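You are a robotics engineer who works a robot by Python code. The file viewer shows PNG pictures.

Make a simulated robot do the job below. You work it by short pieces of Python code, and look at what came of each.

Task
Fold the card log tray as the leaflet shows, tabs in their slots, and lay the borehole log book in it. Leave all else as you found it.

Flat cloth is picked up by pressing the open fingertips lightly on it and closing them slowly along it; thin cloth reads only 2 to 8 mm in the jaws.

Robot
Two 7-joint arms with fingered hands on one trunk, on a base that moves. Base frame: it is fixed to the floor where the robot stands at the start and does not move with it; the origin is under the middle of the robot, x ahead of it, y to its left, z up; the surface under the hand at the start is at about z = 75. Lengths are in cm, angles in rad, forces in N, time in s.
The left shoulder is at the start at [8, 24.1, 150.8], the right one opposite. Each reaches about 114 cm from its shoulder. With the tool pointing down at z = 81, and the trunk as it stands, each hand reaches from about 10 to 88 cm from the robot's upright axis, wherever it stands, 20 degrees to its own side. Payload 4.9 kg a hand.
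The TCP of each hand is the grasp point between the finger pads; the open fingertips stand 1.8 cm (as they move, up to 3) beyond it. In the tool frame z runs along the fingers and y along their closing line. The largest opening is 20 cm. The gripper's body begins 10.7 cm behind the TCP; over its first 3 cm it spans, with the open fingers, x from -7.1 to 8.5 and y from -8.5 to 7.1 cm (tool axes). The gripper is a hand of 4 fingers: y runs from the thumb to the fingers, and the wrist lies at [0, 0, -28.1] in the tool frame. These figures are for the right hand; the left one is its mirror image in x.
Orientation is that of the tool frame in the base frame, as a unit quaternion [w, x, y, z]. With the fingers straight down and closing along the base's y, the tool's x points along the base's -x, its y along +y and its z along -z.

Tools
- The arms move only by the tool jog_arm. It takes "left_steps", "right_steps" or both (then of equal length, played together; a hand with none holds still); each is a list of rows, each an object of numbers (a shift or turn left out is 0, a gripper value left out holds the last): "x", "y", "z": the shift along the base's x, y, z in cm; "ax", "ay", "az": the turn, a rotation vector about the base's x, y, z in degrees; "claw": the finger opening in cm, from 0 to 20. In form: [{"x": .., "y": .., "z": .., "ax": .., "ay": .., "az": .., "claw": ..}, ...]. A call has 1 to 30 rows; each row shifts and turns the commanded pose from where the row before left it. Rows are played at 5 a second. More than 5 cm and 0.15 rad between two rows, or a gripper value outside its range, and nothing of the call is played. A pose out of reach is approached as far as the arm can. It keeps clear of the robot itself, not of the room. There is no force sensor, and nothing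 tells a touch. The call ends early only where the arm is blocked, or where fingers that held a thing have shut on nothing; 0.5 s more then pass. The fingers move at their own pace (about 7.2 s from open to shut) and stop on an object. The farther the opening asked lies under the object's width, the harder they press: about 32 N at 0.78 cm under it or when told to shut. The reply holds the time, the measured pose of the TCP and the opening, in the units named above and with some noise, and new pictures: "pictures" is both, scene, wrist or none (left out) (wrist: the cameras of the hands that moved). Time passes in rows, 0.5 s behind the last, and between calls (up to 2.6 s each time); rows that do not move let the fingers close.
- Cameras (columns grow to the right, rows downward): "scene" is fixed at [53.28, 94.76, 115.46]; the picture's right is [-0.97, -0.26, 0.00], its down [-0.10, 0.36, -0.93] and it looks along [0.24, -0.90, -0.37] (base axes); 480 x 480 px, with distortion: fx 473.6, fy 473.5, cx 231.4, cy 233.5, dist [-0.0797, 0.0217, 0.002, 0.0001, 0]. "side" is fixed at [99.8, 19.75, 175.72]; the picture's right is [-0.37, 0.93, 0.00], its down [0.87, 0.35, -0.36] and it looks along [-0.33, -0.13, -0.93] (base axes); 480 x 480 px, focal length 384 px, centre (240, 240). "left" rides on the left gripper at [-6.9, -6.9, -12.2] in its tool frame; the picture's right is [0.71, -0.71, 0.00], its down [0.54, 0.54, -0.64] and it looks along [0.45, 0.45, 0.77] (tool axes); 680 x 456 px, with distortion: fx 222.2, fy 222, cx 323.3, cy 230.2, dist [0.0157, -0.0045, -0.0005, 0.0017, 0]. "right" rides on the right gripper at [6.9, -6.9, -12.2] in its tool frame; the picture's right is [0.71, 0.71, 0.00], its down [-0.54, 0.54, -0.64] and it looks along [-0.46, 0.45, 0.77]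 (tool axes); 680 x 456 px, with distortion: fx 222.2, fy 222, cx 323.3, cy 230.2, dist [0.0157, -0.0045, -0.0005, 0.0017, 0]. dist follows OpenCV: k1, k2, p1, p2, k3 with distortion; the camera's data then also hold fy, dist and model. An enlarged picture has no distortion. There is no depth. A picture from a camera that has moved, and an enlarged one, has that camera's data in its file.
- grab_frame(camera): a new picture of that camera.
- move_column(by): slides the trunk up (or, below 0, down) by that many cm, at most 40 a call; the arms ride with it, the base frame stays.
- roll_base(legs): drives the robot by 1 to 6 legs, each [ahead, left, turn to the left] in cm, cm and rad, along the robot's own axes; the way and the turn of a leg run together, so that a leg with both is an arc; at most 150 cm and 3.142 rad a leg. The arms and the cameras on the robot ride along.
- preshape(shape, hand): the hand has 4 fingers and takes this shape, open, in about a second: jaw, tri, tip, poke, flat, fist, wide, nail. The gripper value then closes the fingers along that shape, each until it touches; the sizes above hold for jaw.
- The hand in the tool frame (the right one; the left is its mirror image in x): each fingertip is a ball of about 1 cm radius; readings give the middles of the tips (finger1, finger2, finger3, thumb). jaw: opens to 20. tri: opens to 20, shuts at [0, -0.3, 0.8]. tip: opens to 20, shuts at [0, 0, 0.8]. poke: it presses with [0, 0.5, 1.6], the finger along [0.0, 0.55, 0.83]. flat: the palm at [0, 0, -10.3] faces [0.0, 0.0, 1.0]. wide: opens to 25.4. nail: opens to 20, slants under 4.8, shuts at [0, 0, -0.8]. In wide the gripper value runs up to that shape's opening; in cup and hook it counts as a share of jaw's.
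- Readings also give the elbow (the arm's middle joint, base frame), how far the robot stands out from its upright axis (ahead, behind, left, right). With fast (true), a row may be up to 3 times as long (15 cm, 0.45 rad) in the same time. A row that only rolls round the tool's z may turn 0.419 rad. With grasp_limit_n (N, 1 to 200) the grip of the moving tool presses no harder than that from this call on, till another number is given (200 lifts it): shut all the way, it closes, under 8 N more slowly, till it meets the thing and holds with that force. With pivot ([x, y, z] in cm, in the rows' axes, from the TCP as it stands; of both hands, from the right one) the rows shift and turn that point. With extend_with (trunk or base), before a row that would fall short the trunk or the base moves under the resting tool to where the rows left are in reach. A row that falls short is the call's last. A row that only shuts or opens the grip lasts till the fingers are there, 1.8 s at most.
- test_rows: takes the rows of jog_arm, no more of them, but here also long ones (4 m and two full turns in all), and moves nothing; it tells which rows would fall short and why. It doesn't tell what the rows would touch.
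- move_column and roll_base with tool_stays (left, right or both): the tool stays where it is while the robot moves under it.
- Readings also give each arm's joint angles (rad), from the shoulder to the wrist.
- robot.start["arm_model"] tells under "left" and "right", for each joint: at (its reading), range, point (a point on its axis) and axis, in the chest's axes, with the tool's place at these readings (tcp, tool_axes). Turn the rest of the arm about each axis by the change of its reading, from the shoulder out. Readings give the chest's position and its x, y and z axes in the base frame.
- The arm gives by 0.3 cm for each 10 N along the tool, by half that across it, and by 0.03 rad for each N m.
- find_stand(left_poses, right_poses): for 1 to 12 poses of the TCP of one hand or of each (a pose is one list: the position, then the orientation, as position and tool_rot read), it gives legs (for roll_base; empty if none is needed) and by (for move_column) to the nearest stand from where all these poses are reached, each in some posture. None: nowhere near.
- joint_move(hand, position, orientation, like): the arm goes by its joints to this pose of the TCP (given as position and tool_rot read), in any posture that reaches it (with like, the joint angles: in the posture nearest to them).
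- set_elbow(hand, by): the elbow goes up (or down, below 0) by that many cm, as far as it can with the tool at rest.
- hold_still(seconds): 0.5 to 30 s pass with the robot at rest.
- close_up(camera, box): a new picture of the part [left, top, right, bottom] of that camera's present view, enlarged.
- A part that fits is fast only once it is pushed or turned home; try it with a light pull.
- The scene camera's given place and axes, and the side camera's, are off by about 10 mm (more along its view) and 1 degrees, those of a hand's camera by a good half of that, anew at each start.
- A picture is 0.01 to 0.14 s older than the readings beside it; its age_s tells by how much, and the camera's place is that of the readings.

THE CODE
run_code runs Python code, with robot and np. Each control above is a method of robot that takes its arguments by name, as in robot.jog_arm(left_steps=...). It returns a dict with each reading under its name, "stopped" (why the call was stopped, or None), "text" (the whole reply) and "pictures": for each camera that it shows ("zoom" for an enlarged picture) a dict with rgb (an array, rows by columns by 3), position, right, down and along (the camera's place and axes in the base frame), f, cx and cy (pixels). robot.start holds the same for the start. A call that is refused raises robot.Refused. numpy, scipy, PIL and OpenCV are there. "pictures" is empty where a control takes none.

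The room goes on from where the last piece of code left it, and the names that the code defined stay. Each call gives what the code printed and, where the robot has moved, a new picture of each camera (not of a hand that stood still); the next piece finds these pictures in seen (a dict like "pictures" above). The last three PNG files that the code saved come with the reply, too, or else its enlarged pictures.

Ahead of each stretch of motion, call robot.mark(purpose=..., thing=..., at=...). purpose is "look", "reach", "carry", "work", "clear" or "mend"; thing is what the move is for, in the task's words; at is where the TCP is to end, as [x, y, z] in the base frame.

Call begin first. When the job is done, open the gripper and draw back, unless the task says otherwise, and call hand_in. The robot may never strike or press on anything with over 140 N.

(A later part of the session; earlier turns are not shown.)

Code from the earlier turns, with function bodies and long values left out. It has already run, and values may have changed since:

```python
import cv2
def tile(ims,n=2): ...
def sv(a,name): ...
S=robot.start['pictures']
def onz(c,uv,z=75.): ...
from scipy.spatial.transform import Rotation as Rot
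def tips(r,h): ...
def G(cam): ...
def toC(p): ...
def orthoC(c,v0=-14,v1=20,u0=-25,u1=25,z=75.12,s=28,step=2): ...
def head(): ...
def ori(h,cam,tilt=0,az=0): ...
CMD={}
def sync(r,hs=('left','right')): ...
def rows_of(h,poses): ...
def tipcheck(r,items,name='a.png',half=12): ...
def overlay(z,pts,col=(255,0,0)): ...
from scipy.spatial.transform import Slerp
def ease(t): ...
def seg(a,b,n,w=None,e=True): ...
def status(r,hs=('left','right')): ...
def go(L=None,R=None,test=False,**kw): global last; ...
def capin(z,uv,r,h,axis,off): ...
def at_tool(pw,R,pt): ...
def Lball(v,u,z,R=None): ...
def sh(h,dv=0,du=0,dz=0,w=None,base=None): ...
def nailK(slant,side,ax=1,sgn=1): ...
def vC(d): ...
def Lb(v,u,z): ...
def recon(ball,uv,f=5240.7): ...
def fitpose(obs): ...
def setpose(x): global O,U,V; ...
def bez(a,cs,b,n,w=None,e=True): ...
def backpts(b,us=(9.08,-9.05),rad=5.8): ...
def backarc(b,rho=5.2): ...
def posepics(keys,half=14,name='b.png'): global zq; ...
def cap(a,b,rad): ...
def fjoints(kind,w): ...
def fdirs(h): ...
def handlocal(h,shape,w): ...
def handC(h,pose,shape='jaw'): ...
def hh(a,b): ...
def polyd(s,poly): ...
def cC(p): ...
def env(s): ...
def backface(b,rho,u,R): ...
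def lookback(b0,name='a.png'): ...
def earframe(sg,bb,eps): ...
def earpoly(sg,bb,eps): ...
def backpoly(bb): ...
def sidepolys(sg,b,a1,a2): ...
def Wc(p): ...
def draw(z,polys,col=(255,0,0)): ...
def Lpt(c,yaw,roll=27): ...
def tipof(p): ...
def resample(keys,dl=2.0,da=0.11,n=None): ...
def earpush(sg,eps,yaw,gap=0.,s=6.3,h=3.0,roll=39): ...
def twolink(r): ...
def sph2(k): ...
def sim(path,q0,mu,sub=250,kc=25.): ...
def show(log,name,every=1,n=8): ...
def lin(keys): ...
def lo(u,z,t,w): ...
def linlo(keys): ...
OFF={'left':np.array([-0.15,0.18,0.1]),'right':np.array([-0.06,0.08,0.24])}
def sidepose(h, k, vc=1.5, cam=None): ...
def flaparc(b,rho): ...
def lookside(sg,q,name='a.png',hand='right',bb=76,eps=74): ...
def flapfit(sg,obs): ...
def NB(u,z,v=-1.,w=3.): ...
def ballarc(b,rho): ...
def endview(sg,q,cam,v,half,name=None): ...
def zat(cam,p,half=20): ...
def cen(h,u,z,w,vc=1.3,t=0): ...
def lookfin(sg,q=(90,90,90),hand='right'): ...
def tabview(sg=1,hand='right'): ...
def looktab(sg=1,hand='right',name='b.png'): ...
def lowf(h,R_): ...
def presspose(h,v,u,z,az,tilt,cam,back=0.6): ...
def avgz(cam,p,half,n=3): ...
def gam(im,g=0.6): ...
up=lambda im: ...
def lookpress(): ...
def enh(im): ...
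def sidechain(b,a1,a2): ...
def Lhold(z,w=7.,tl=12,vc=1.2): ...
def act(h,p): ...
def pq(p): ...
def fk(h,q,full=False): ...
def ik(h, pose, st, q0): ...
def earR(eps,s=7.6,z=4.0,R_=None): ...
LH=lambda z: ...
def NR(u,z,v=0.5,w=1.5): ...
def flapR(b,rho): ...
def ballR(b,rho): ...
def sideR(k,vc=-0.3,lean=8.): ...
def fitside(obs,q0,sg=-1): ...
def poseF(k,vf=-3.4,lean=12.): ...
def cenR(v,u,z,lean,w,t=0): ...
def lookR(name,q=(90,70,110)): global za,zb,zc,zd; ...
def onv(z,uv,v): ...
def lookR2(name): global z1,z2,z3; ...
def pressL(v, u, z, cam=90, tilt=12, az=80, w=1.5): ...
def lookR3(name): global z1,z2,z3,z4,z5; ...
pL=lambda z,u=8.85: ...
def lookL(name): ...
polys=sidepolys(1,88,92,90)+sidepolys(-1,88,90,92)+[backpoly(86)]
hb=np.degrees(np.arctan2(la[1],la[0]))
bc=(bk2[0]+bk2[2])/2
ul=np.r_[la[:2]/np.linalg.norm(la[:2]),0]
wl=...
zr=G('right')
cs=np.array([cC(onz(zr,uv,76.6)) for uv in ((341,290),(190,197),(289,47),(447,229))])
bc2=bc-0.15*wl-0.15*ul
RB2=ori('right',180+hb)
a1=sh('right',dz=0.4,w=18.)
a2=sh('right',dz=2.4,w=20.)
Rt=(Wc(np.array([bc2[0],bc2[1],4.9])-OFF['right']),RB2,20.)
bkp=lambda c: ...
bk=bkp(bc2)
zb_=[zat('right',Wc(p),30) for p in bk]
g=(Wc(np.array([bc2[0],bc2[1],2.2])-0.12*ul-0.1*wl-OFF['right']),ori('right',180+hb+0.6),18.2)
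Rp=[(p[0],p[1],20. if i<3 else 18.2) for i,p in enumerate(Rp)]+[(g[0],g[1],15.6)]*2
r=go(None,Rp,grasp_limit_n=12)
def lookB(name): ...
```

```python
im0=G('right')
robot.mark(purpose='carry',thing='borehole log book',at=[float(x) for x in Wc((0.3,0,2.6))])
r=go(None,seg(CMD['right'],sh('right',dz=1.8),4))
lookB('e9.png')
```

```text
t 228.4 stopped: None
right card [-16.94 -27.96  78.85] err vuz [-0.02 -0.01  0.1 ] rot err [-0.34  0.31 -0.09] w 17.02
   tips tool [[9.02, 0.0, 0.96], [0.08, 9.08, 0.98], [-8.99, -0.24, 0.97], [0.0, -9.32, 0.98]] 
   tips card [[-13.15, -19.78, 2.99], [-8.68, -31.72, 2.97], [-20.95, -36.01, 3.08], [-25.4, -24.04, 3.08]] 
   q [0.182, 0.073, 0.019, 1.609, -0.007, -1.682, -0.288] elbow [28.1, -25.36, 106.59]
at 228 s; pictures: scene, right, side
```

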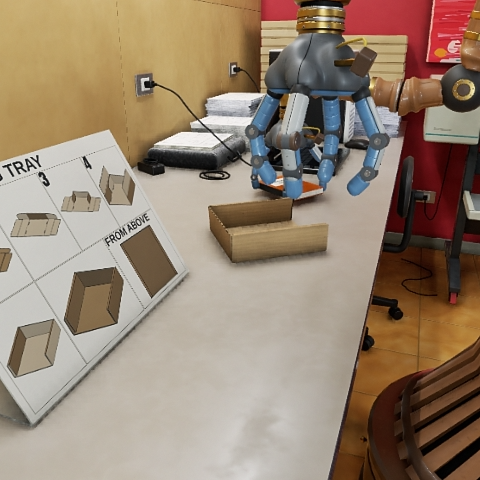

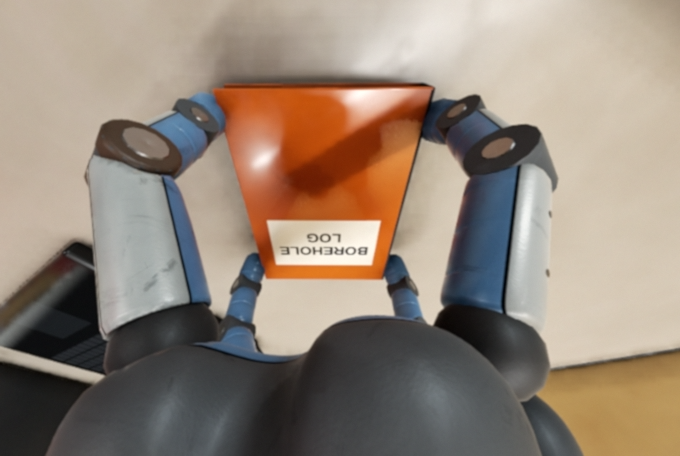

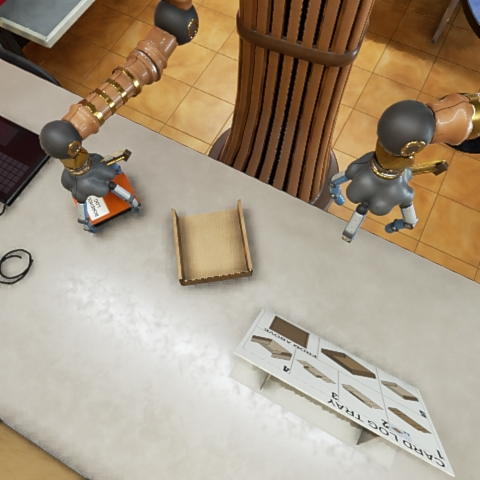

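View /workdir/runs/start0/e9.png

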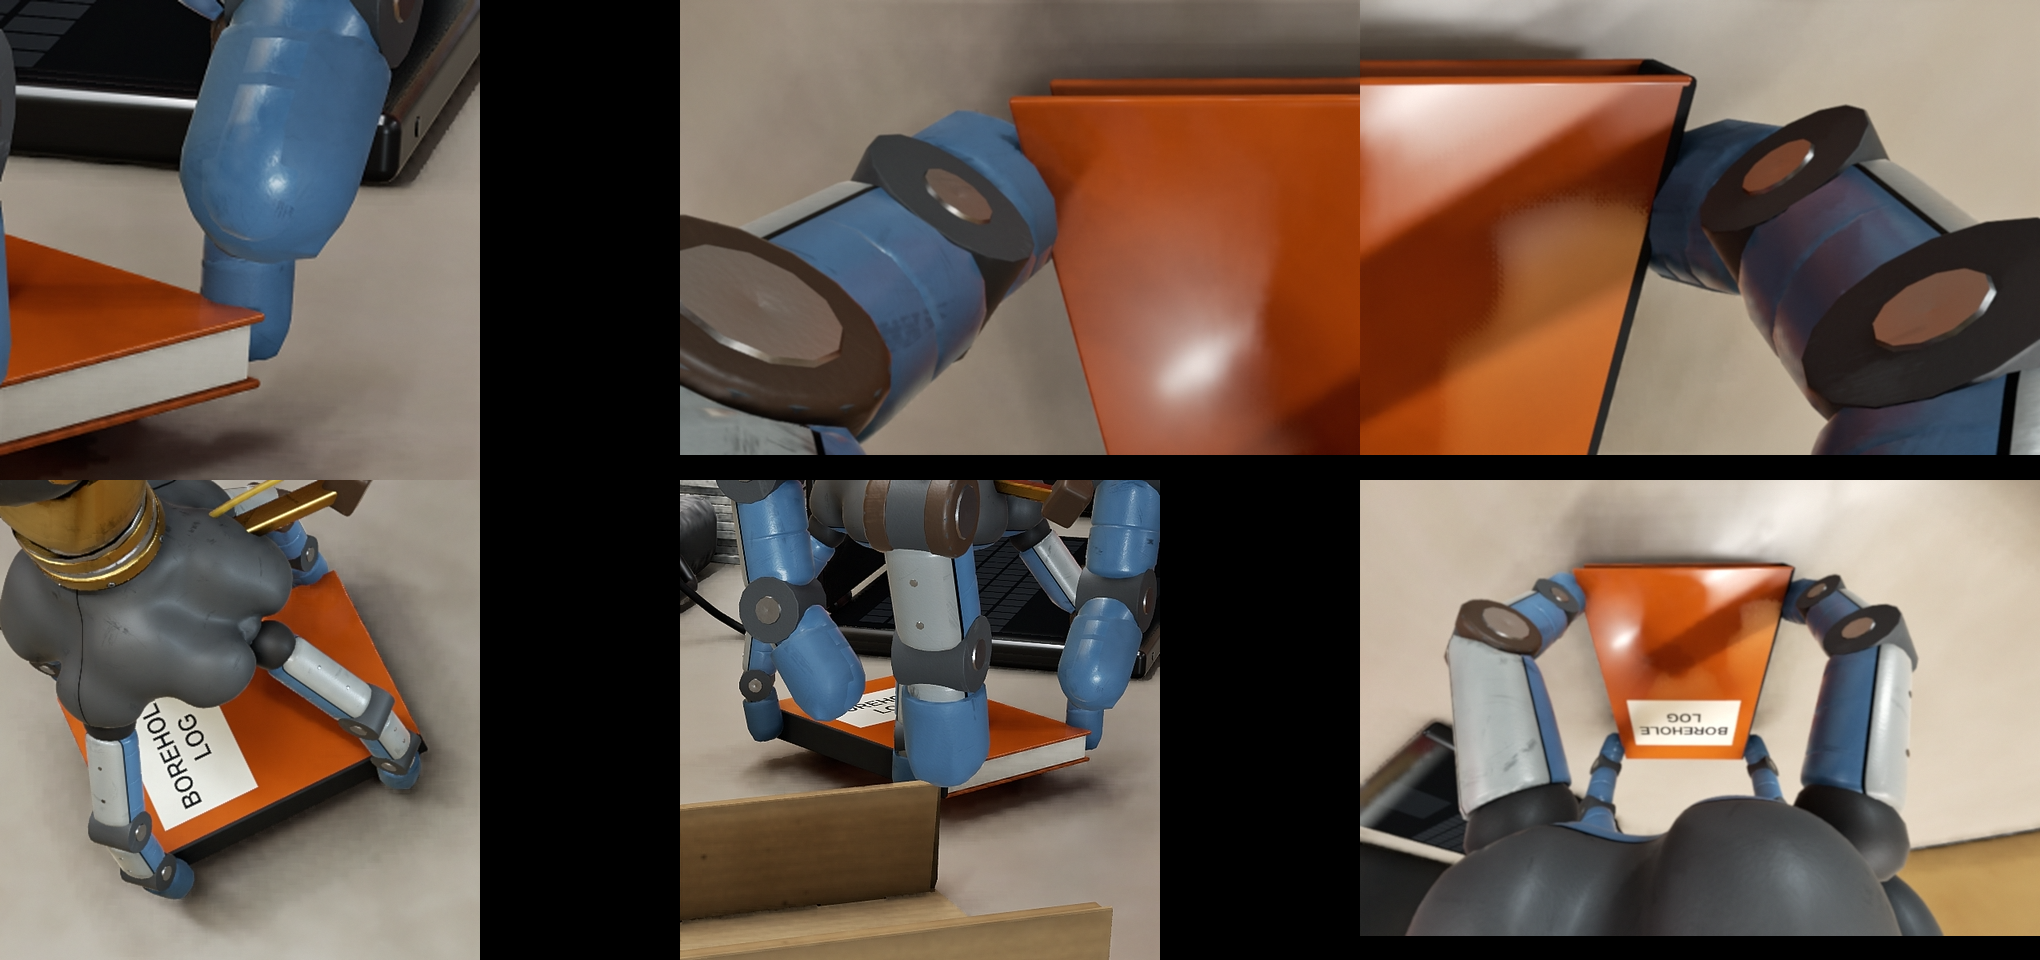

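```python
RT=ori('right',180); sl=Slerp([0,1],Rot.from_matrix([CMD['right'][1],RT])); wg=15.6
keys=[tuple(CMD['right']),(Wc((-15.5,-25.5,8.3)),sl(0.08).as_matrix(),wg),(Wc((-12,-20,10.7)),sl(0.3).as_matrix(),wg),(Wc((-2.2,-3.2,10.7)),sl(0.92).as_matrix(),wg),(Wc((0.1,0,9.3)),RT,wg)]
Rp=resample(keys,1.9,0.09)
def bookC(p):
    dl=p[1]@np.array([-1,1,0])/2**.5; dw=p[1]@np.array([1,1,0])/2**.5
    return np.array([np.r_[cC(p[0]+a*dl+b*dw-[0,0,2.4]),0,0] for a in np.linspace(-8,8,17) for b in np.linspace(-5.7,5.7,12)])
aL=handC('left',tuple(CMD['left']))
cl=np.array([(min(polyd(np.vstack([handC('right',(p[0],p[1],16.4)),bookC(p)]),q).min() for q in polys),hh(handC('right',(p[0],p[1],16.4)),aL)[0],env(handC('right',(p[0],p[1],16.4)))['leaf']) for p in Rp]); print(len(Rp),cl.T.round(1))
t=robot.test_rows(right_steps=rows_of('right',Rp))['text']; print(t[:60])
if t.startswith('every row') and cl.min()>1.2:
    r=go(None,Rp)
    sv(tile([draw(G('right'),polys),draw(zat('side',Wc((0,0,5)),60),polys),draw(zat('right',Wc((-8,9,5)),70),polys),draw(zat('right',Wc((-8,-9,5)),70),polys)],2),'f1.png')
```

```text
21 [[ 8.6  8.1  7.5  6.7  5.6  4.4  3.4  2.9  2.3  2.2  2.2  2.2  2.2  2.2  2.2  2.2  2.2  2.1  2.1  2.   2. ]
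 [47.4 46.8 46.1 45.2 44.1 42.3 40.4 38.6 37.  35.3 33.6 32.1 30.4 28.6 26.8 25.1 23.6 22.3 21.3 20.5 19.9]
 [43.2 42.8 42.3 41.6 40.8 39.7 38.4 37.1 34.5 31.9 29.4 27.  24.7 22.7 20.9 19.3 17.9 16.8 15.7 14.8 14. ]]
every row is in reach
right fingertips at the last pose, as 
t 233.1 stopped: None
right card [ 0.21  0.12 84.23] err vuz [0.11 0.12 0.08] rot err [0.03 0.23 0.16] w 16.9
   tips tool [[8.99, -0.04, 0.99], [0.08, 9.08, 0.98], [-9.05, -0.09, 0.96], [0.0, -9.41, 1.0]] 
   tips card [[-6.2, 6.43, 8.43], [6.55, 6.61, 8.4], [6.56, -6.33, 8.38], [-6.43, -6.55, 8.38]] 
   q [-0.164, 0.204, -0.326, 1.592, 0.068, -1.782, -0.81] elbow [33.18, -20.77, 107.6]
at 233 s; pictures: scene, right, side, f1.png
```

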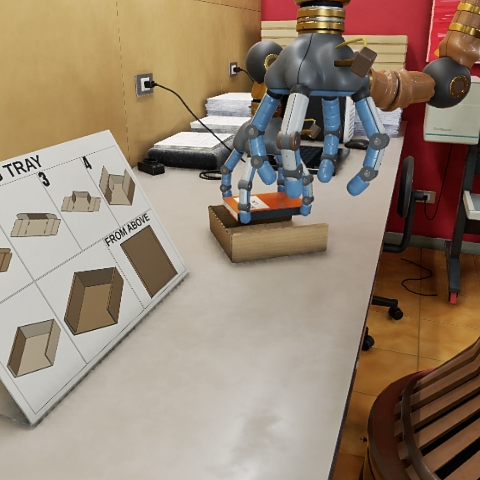

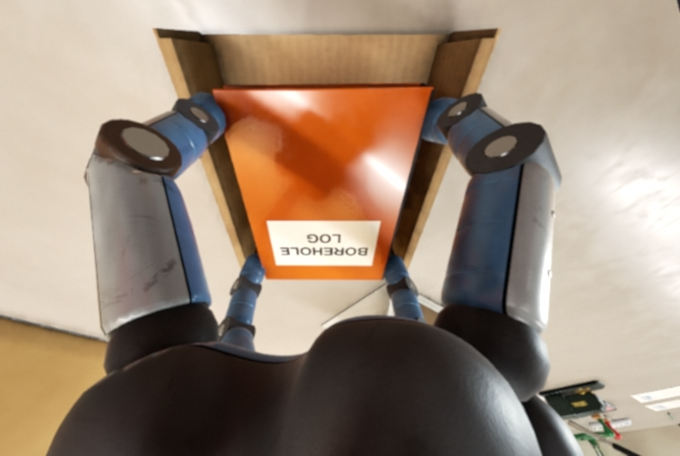

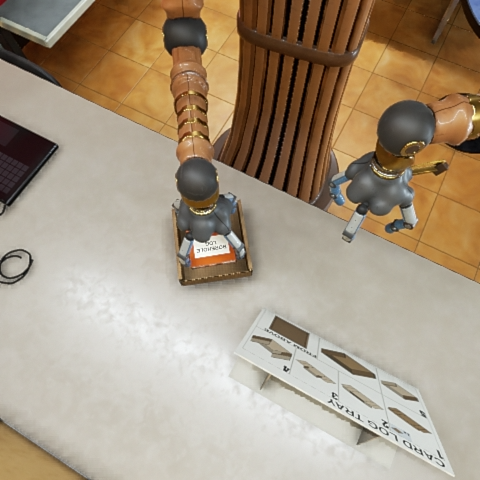

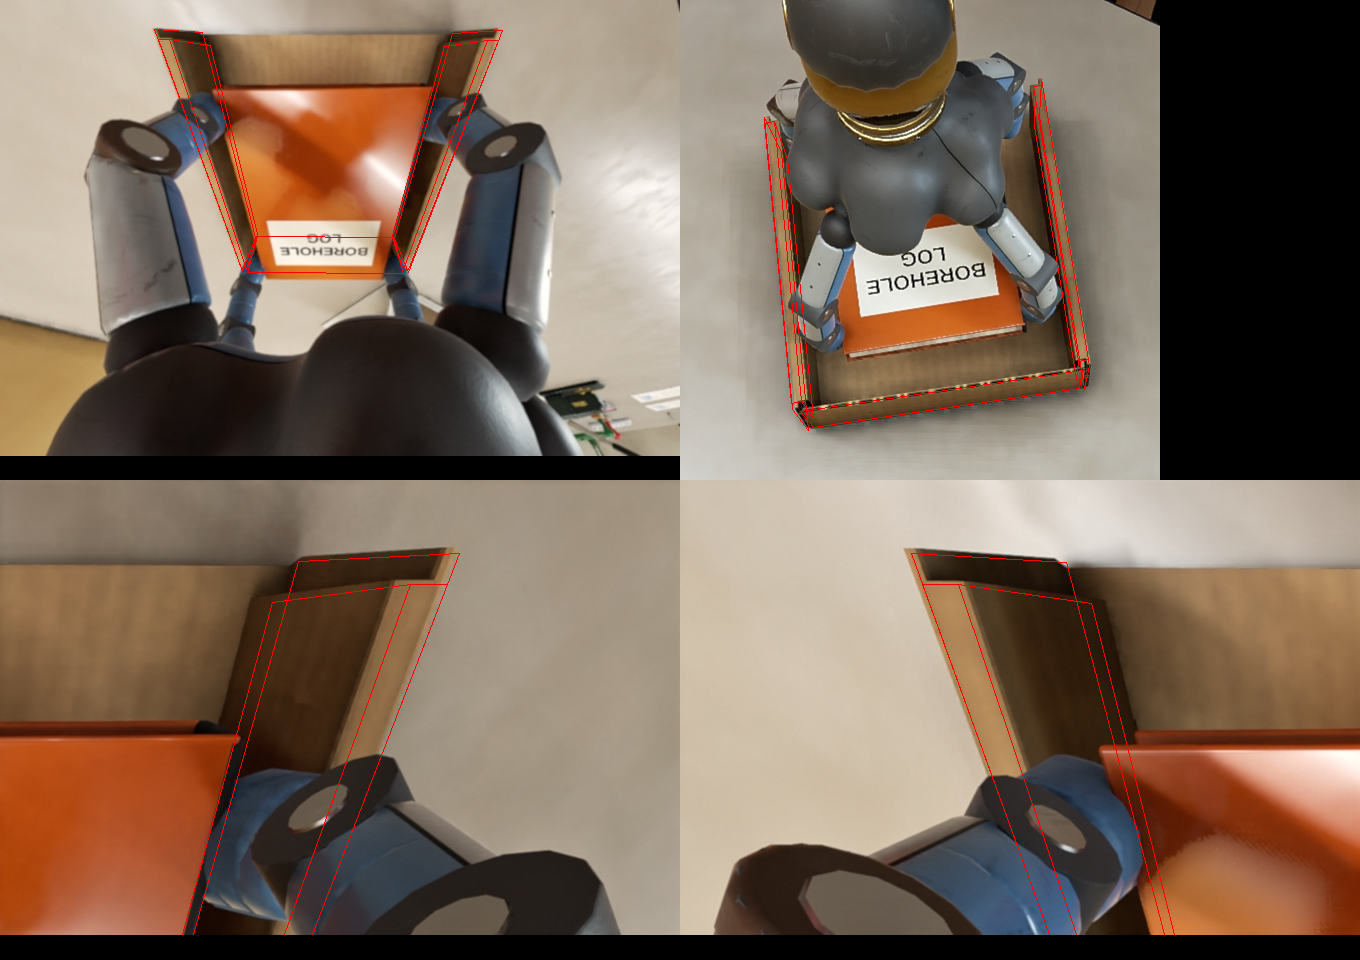

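```python
g=(Wc((0.3,-0.17,2.42)),RT,wg)
Rp=bez(CMD['right'],[Wc((0.3,-0.17,7.5))],g,9)
robot.mark(purpose='carry',thing='borehole log book',at=[float(x) for x in g[0]])
r=go(None,Rp)
T=tips(r,'right')
sv(tile([zat('side',Wc((6.5,8,4)),22),zat('side',Wc((6.5,-8,4)),22),zat('right',Wc((-8,8,3)),80),zat('right',Wc((-8,-8,3)),80)],2),'f2.png')
```

```text
t 235.6 stopped: None
right card [ 0.29 -0.18 77.36] err vuz [-0.01 -0.01  0.09] rot err [-0.34  0.04  0.05] w 16.91
   tips tool [[8.99, -0.04, 0.99], [0.08, 9.08, 0.98], [-9.05, -0.09, 0.96], [0.0, -9.41, 1.0]] 
   tips card [[-6.1, 6.13, 1.51], [6.65, 6.29, 1.48], [6.63, -6.65, 1.56], [-6.36, -6.85, 1.57]] 
   q [-0.168, 0.204, -0.328, 1.424, 0.061, -1.616, -0.815] elbow [33.13, -20.66, 107.65]
at 236 s; pictures: scene, right, side, f2.png
```

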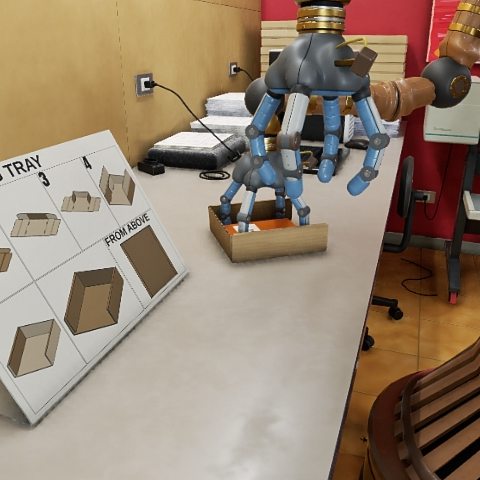

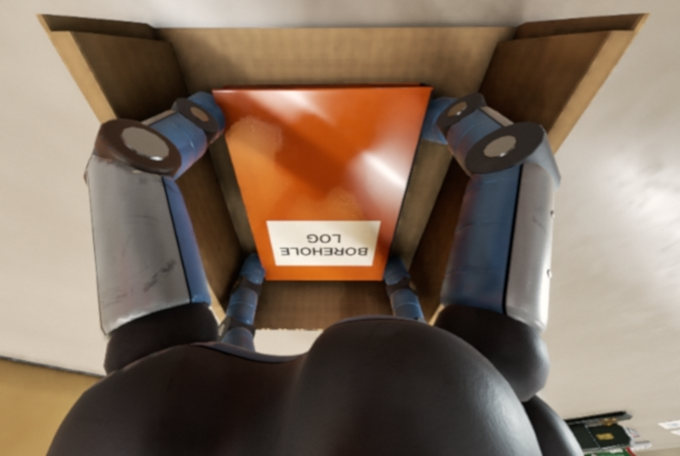

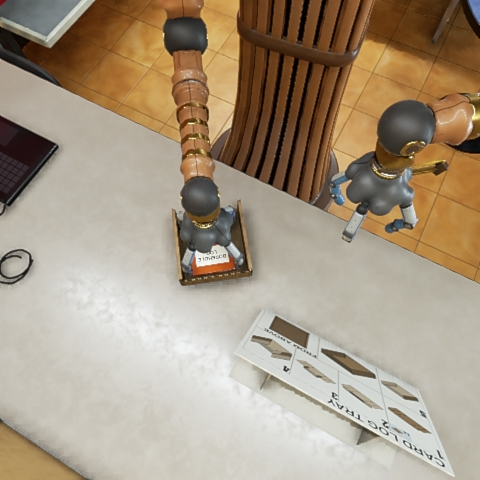

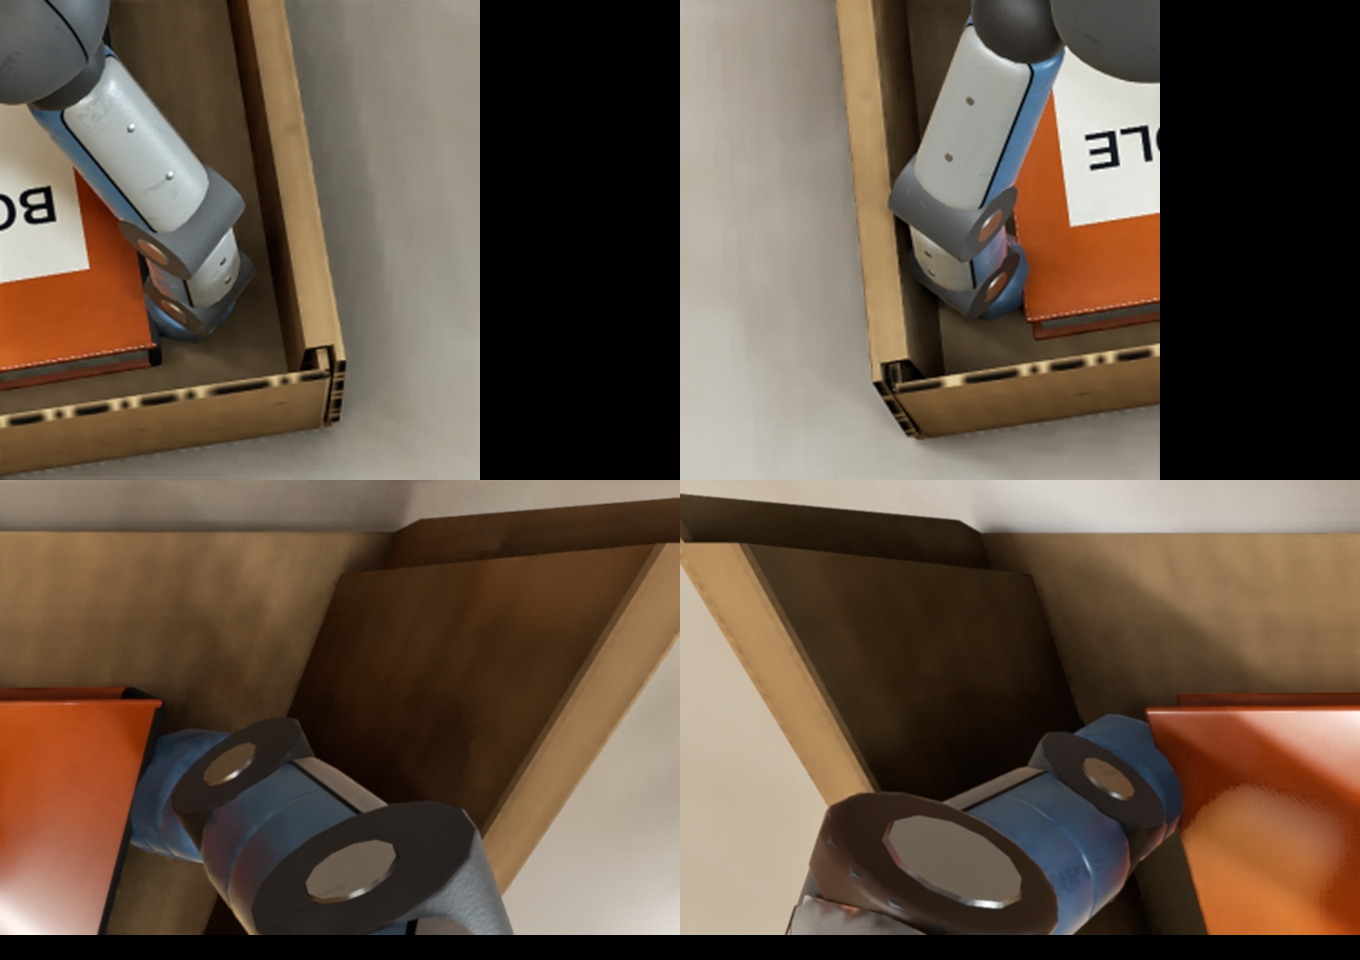

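```python
robot.mark(purpose='clear',thing='borehole log book',at=[float(x) for x in Wc((0.3,-0.15,10))])
r=go(None,[sh('right',dz=-0.15),sh('right',dz=-0.15,w=17.7),sh('right',dz=-0.15,w=17.7)])
sv(tile([zat('side',Wc((6.5,8,4)),22),zat('side',Wc((6.5,-8,4)),22),zat('right',Wc((-8,8,3)),80),zat('right',Wc((-8,-8,3)),80)],2),'f3.png')
```

```text
t 237.1 stopped: None
right card [ 0.2  -0.21 77.2 ] err vuz [-0.1  -0.04  0.08] rot err [ 0.34 -0.04  0.16] w 17.75
   tips tool [[9.37, 0.04, 1.05], [0.04, 9.53, 1.22], [-9.37, -0.02, 1.0], [0.02, -9.82, 0.95]] 
   tips card [[-6.41, 6.43, 1.31], [6.9, 6.58, 1.19], [6.84, -6.83, 1.34], [-6.73, -7.16, 1.34]] 
   q [-0.166, 0.201, -0.326, 1.428, 0.066, -1.611, -0.82] elbow [32.99, -20.36, 107.6]
at 237 s; pictures: scene, right, side, f3.png
```

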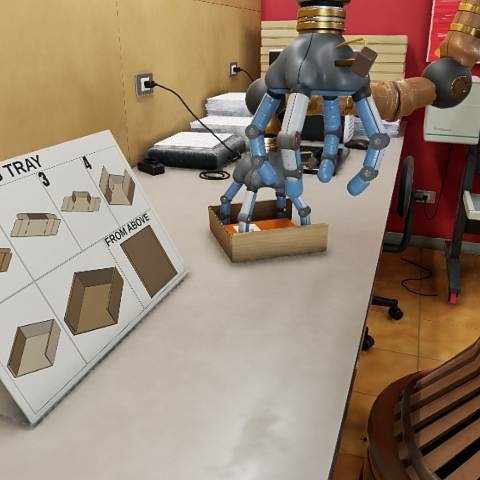

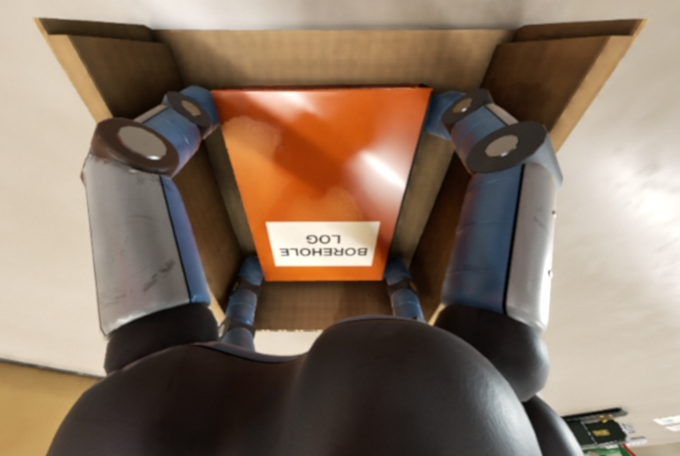

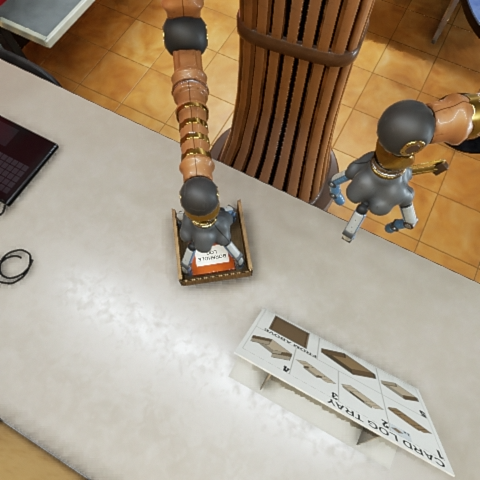

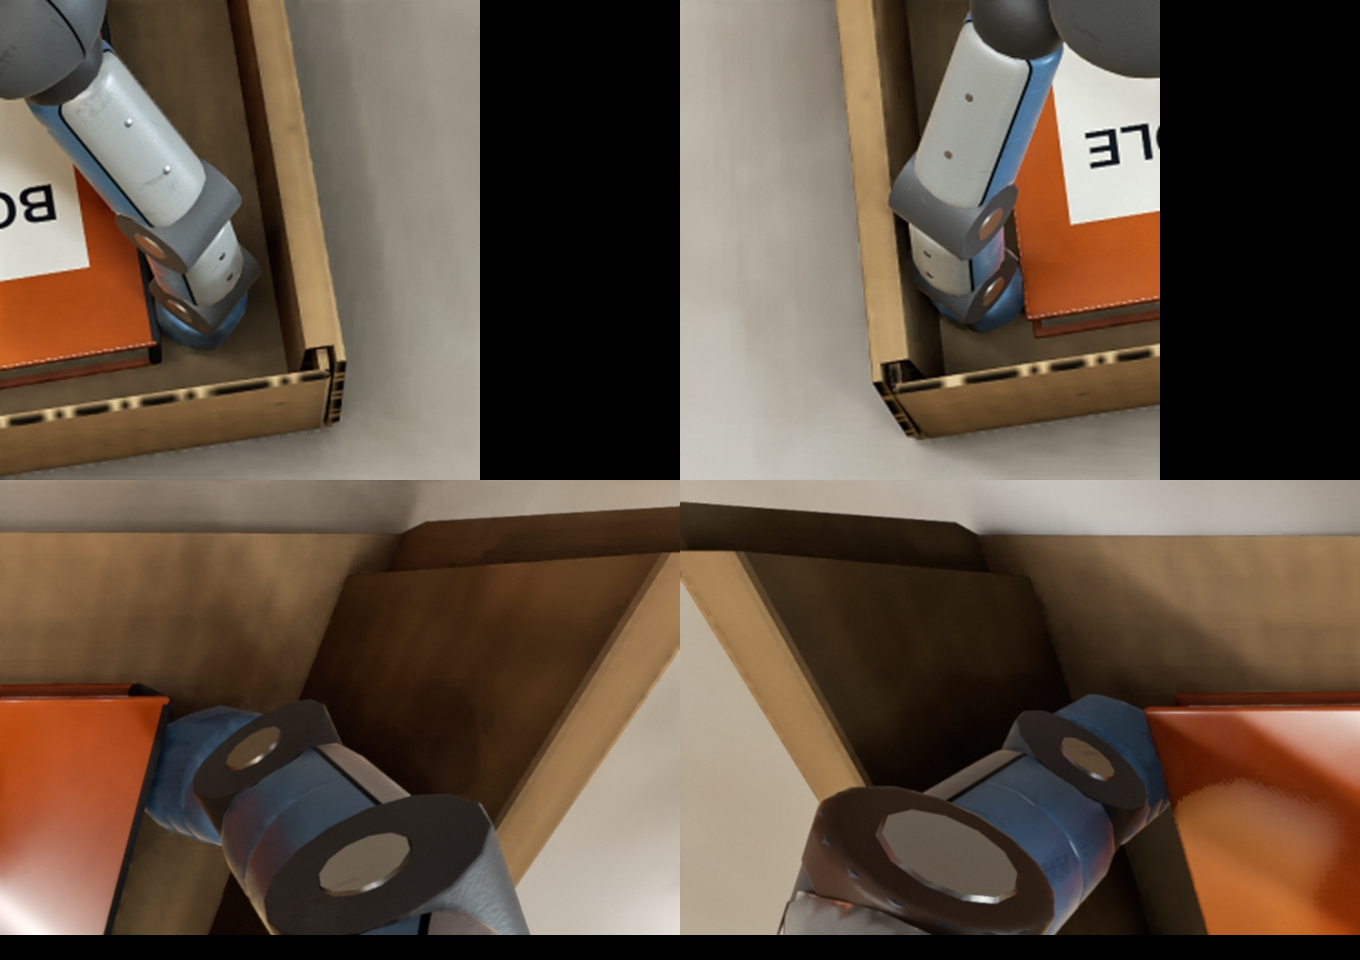

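```python
Rp=[sh('right',du=0.05*min(z,2),dz=z) for z in (0.15,0.4,0.8,1.4,2.2)]
r=go(None,Rp)
sv(tile([zat('side',Wc((6.5,8,4)),22),zat('side',Wc((6.5,-8,4)),22),zat('right',Wc((-8,8,3)),80),zat('right',Wc((-8,-8,3)),80)],2),'f4.png')
```

```text
t 238.6 stopped: None
right card [ 0.28 -0.08 79.32] err vuz [-0.02 -0.01  0.  ] rot err [-0.23  0.03  0.05] w 17.52
   tips tool [[9.48, 0.01, 0.92], [0.07, 9.43, 0.92], [-9.55, -0.07, 0.95], [0.02, -9.82, 0.95]] 
   tips card [[-6.42, 6.63, 3.55], [6.9, 6.64, 3.51], [6.99, -6.88, 3.53], [-6.67, -7.01, 3.56]] 
   q [-0.168, 0.201, -0.328, 1.478, 0.061, -1.665, -0.812] elbow [33.09, -20.63, 107.71]
at 239 s; pictures: scene, right, side, f4.png
```

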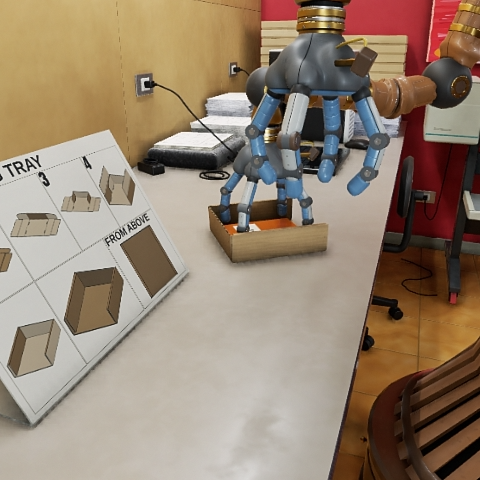

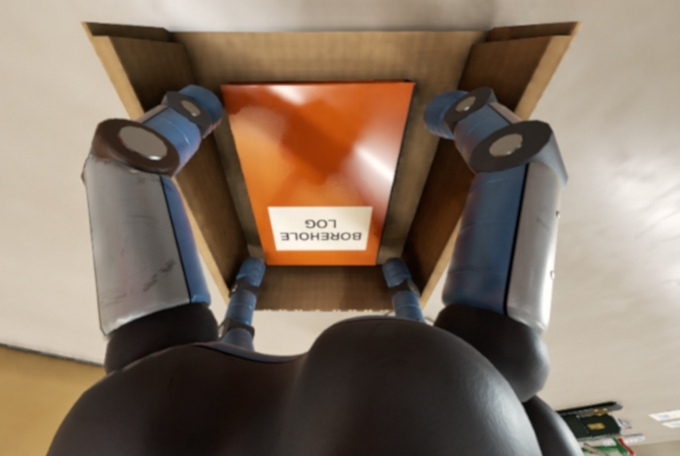

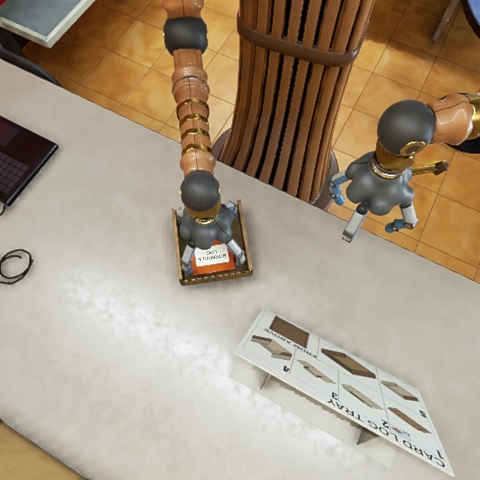

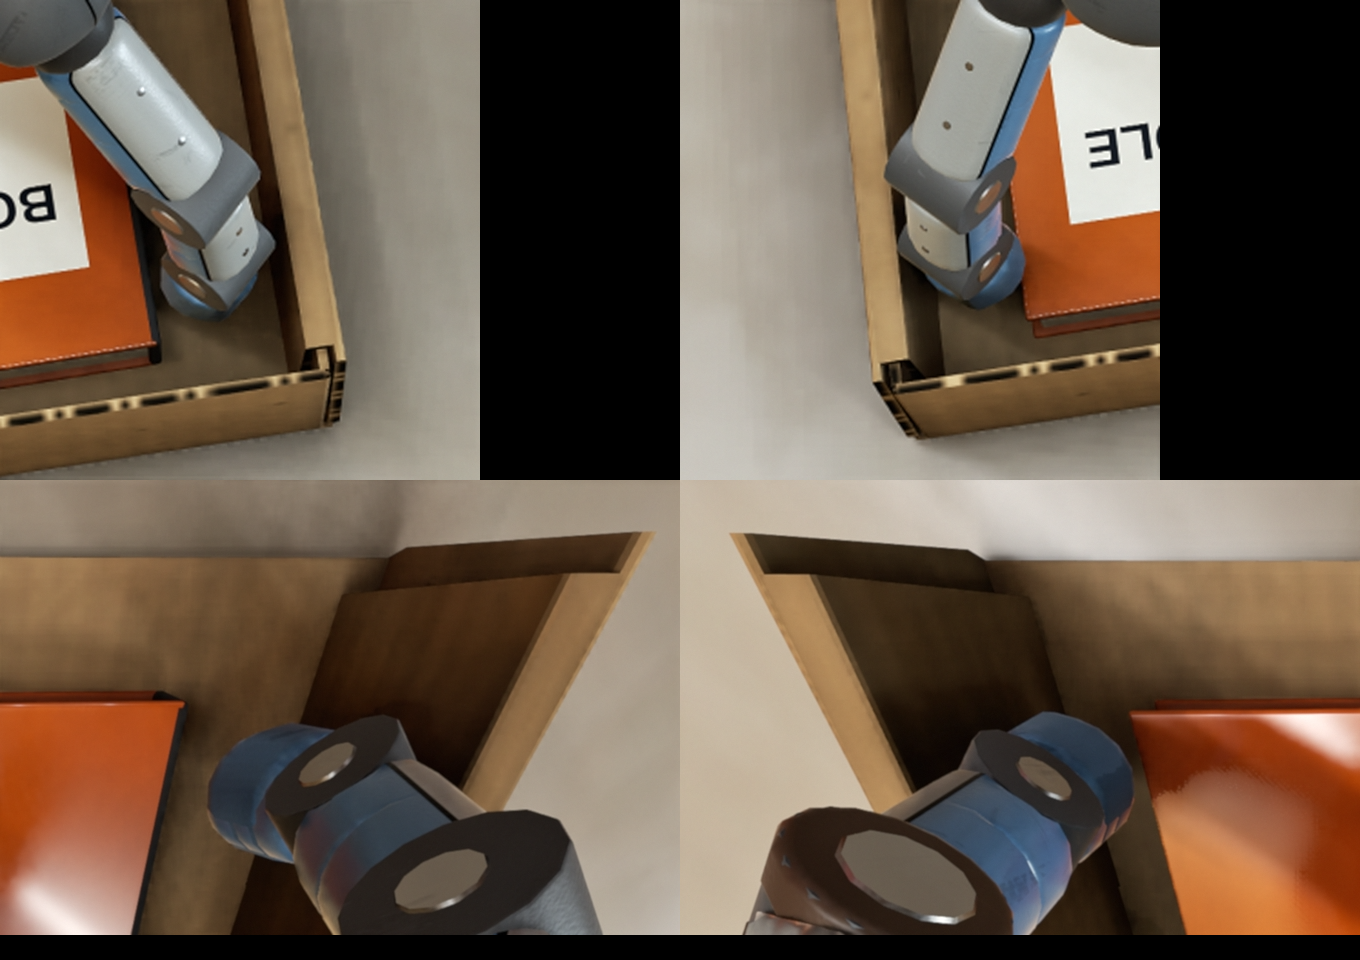

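```python
Re=ori('right',170,18,165)
keys=[tuple(CMD['right']),sh('right',dz=2.5),sh('right',dz=5.2),(Wc((-1.5,-2.5,13.5)),ori('right',179,3,165),17.7),(np.array([60.,-22,94]),Re,17.7)]
Rp=resample(keys,2.3)
cl=[float(min(polyd(handC('right',p),q).min() for q in polys).round(2)) for p in Rp]; print(cl)
t=robot.test_rows(right_steps=rows_of('right',Rp))['text']; print(t[:60])
if t.startswith('every row') and min(cl)>0.25:
    robot.mark(purpose='clear',thing='card log tray with the borehole log book',at=[float(x) for x in Rp[-1][0]])
    r=go(None,Rp)
    sv(tile([zat('side',Wc((0,0,3)),55),zat('scene',Wc((0,0,3)),70),up(avgz('scene',Wc((10,9.3,6)),12)['rgb'])[120:600,:680],up(avgz('scene',Wc((10,-9.3,6)),12)['rgb'])[120:600,:680],gam(avgz('scene',Wc((-8.5,-8.5,0.4)),12,4)['rgb'],.7),gam(zat('right',Wc((-4,6,1)),60)['rgb'],.7)],3),'f5.png')
```

```text
[0.64, 0.64, 1.69, 3.41, 4.92, 5.97, 7.05, 8.42, 10.05, 11.85, 12.86, 13.0, 13.12, 13.21, 13.3]
every row is in reach
right fingertips at the last pose, as 
t 242.1 stopped: None
right card [-18.93 -13.34  94.27] err vuz [-0.02  0.    0.27] rot err [-0.09 -0.13  0.18] w 17.6
   tips tool [[9.65, 0.03, 0.91], [0.11, 9.74, 0.95], [-9.83, 0.0, 0.74], [-0.08, -9.78, 0.82]] 
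   tips card [[-23.84, -5.61, 16.25], [-11.04, -7.64, 20.42], [-13.4, -21.34, 21.07], [-26.34, -19.19, 16.72]] 
   q [0.091, -0.283, -0.063, 2.304, 0.073, -1.716, -1.147] elbow [12.27, -23.04, 106.74]
at 242 s; pictures: scene, right, side
```

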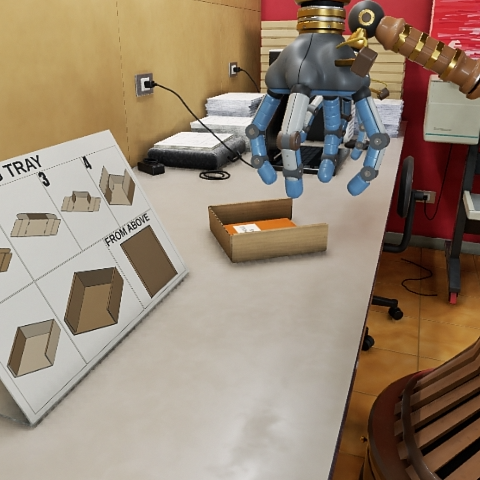

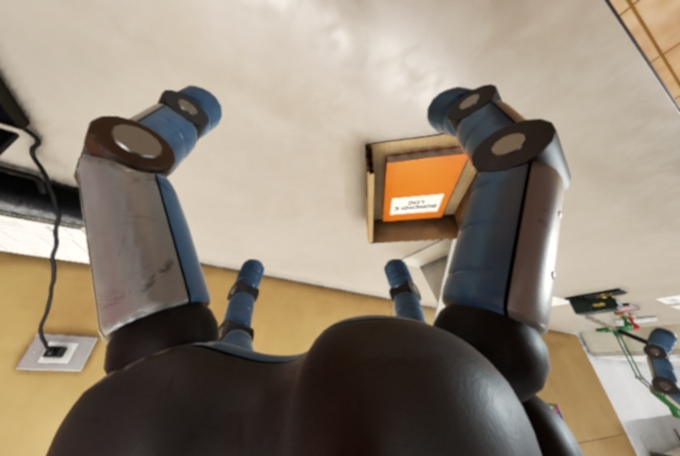

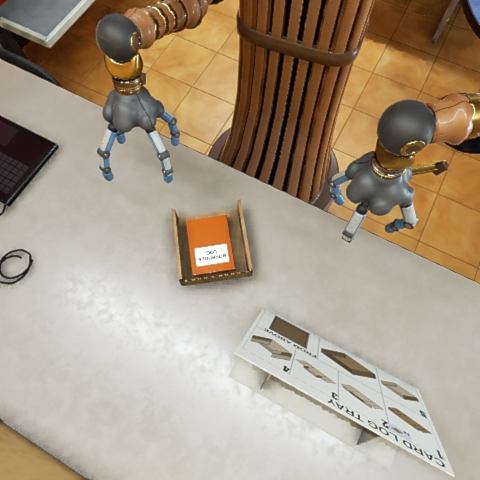

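View /workdir/runs/start0/f5.png

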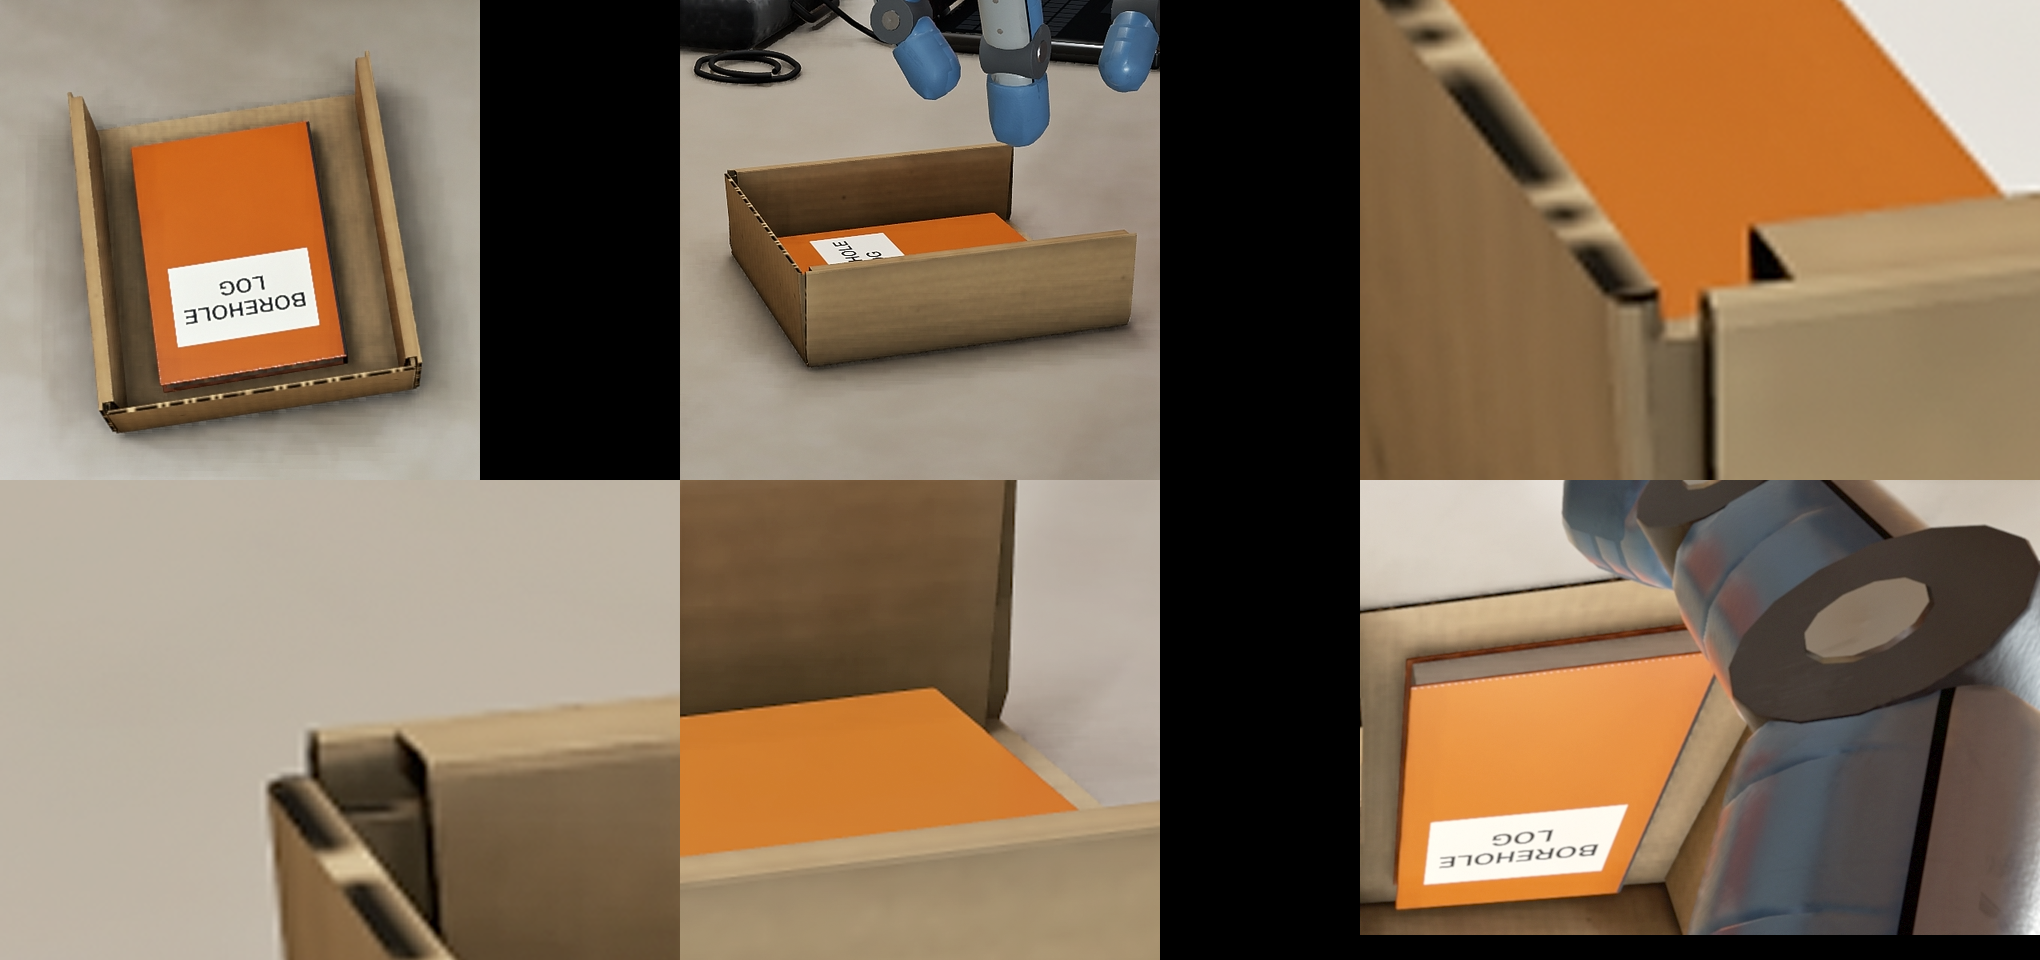

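```python
s0=robot.start['pictures']
ims=[(s0[c] if c in s0 else S[c])['rgb'] for c in('scene','side')]+[robot.grab_frame(camera=c)['pictures'][c]['rgb'] for c in('scene','side')]
sv(cv2.resize(tile(ims,2),None,fx=1.4,fy=1.4),'f6.png')
```

```text
at 242 s; pictures: f6.png
```

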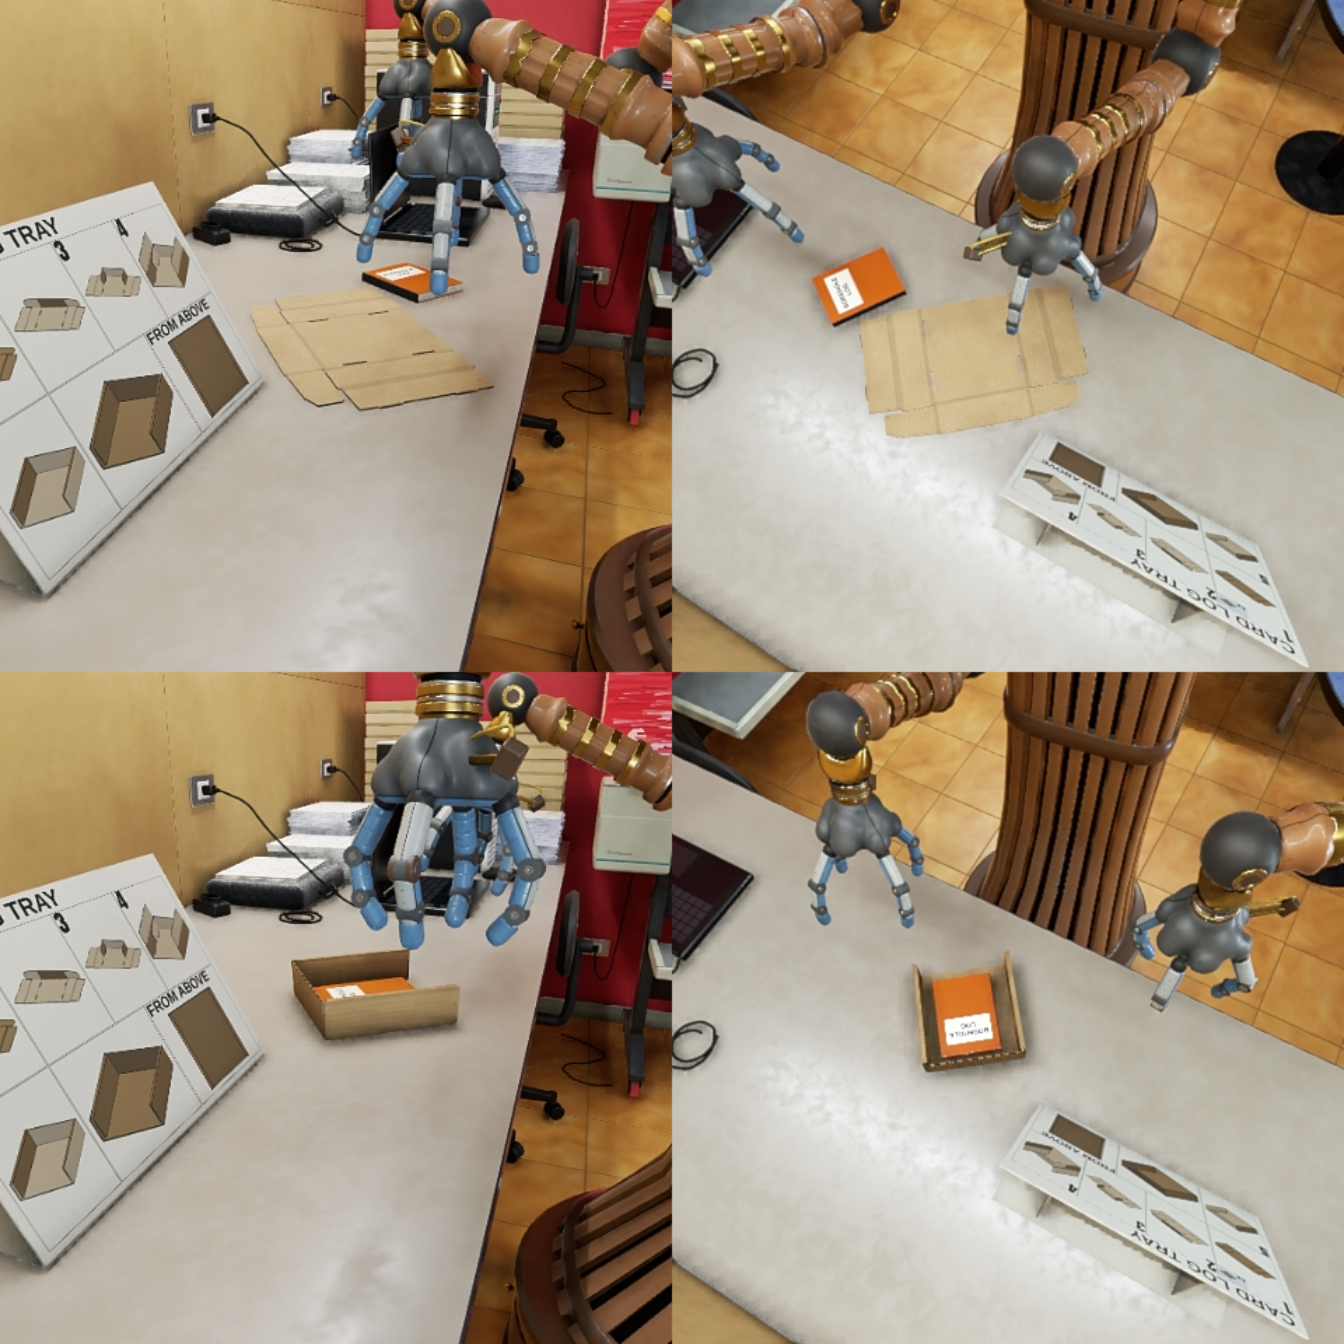

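Request:
hand_in()

```text
Handed in.
```

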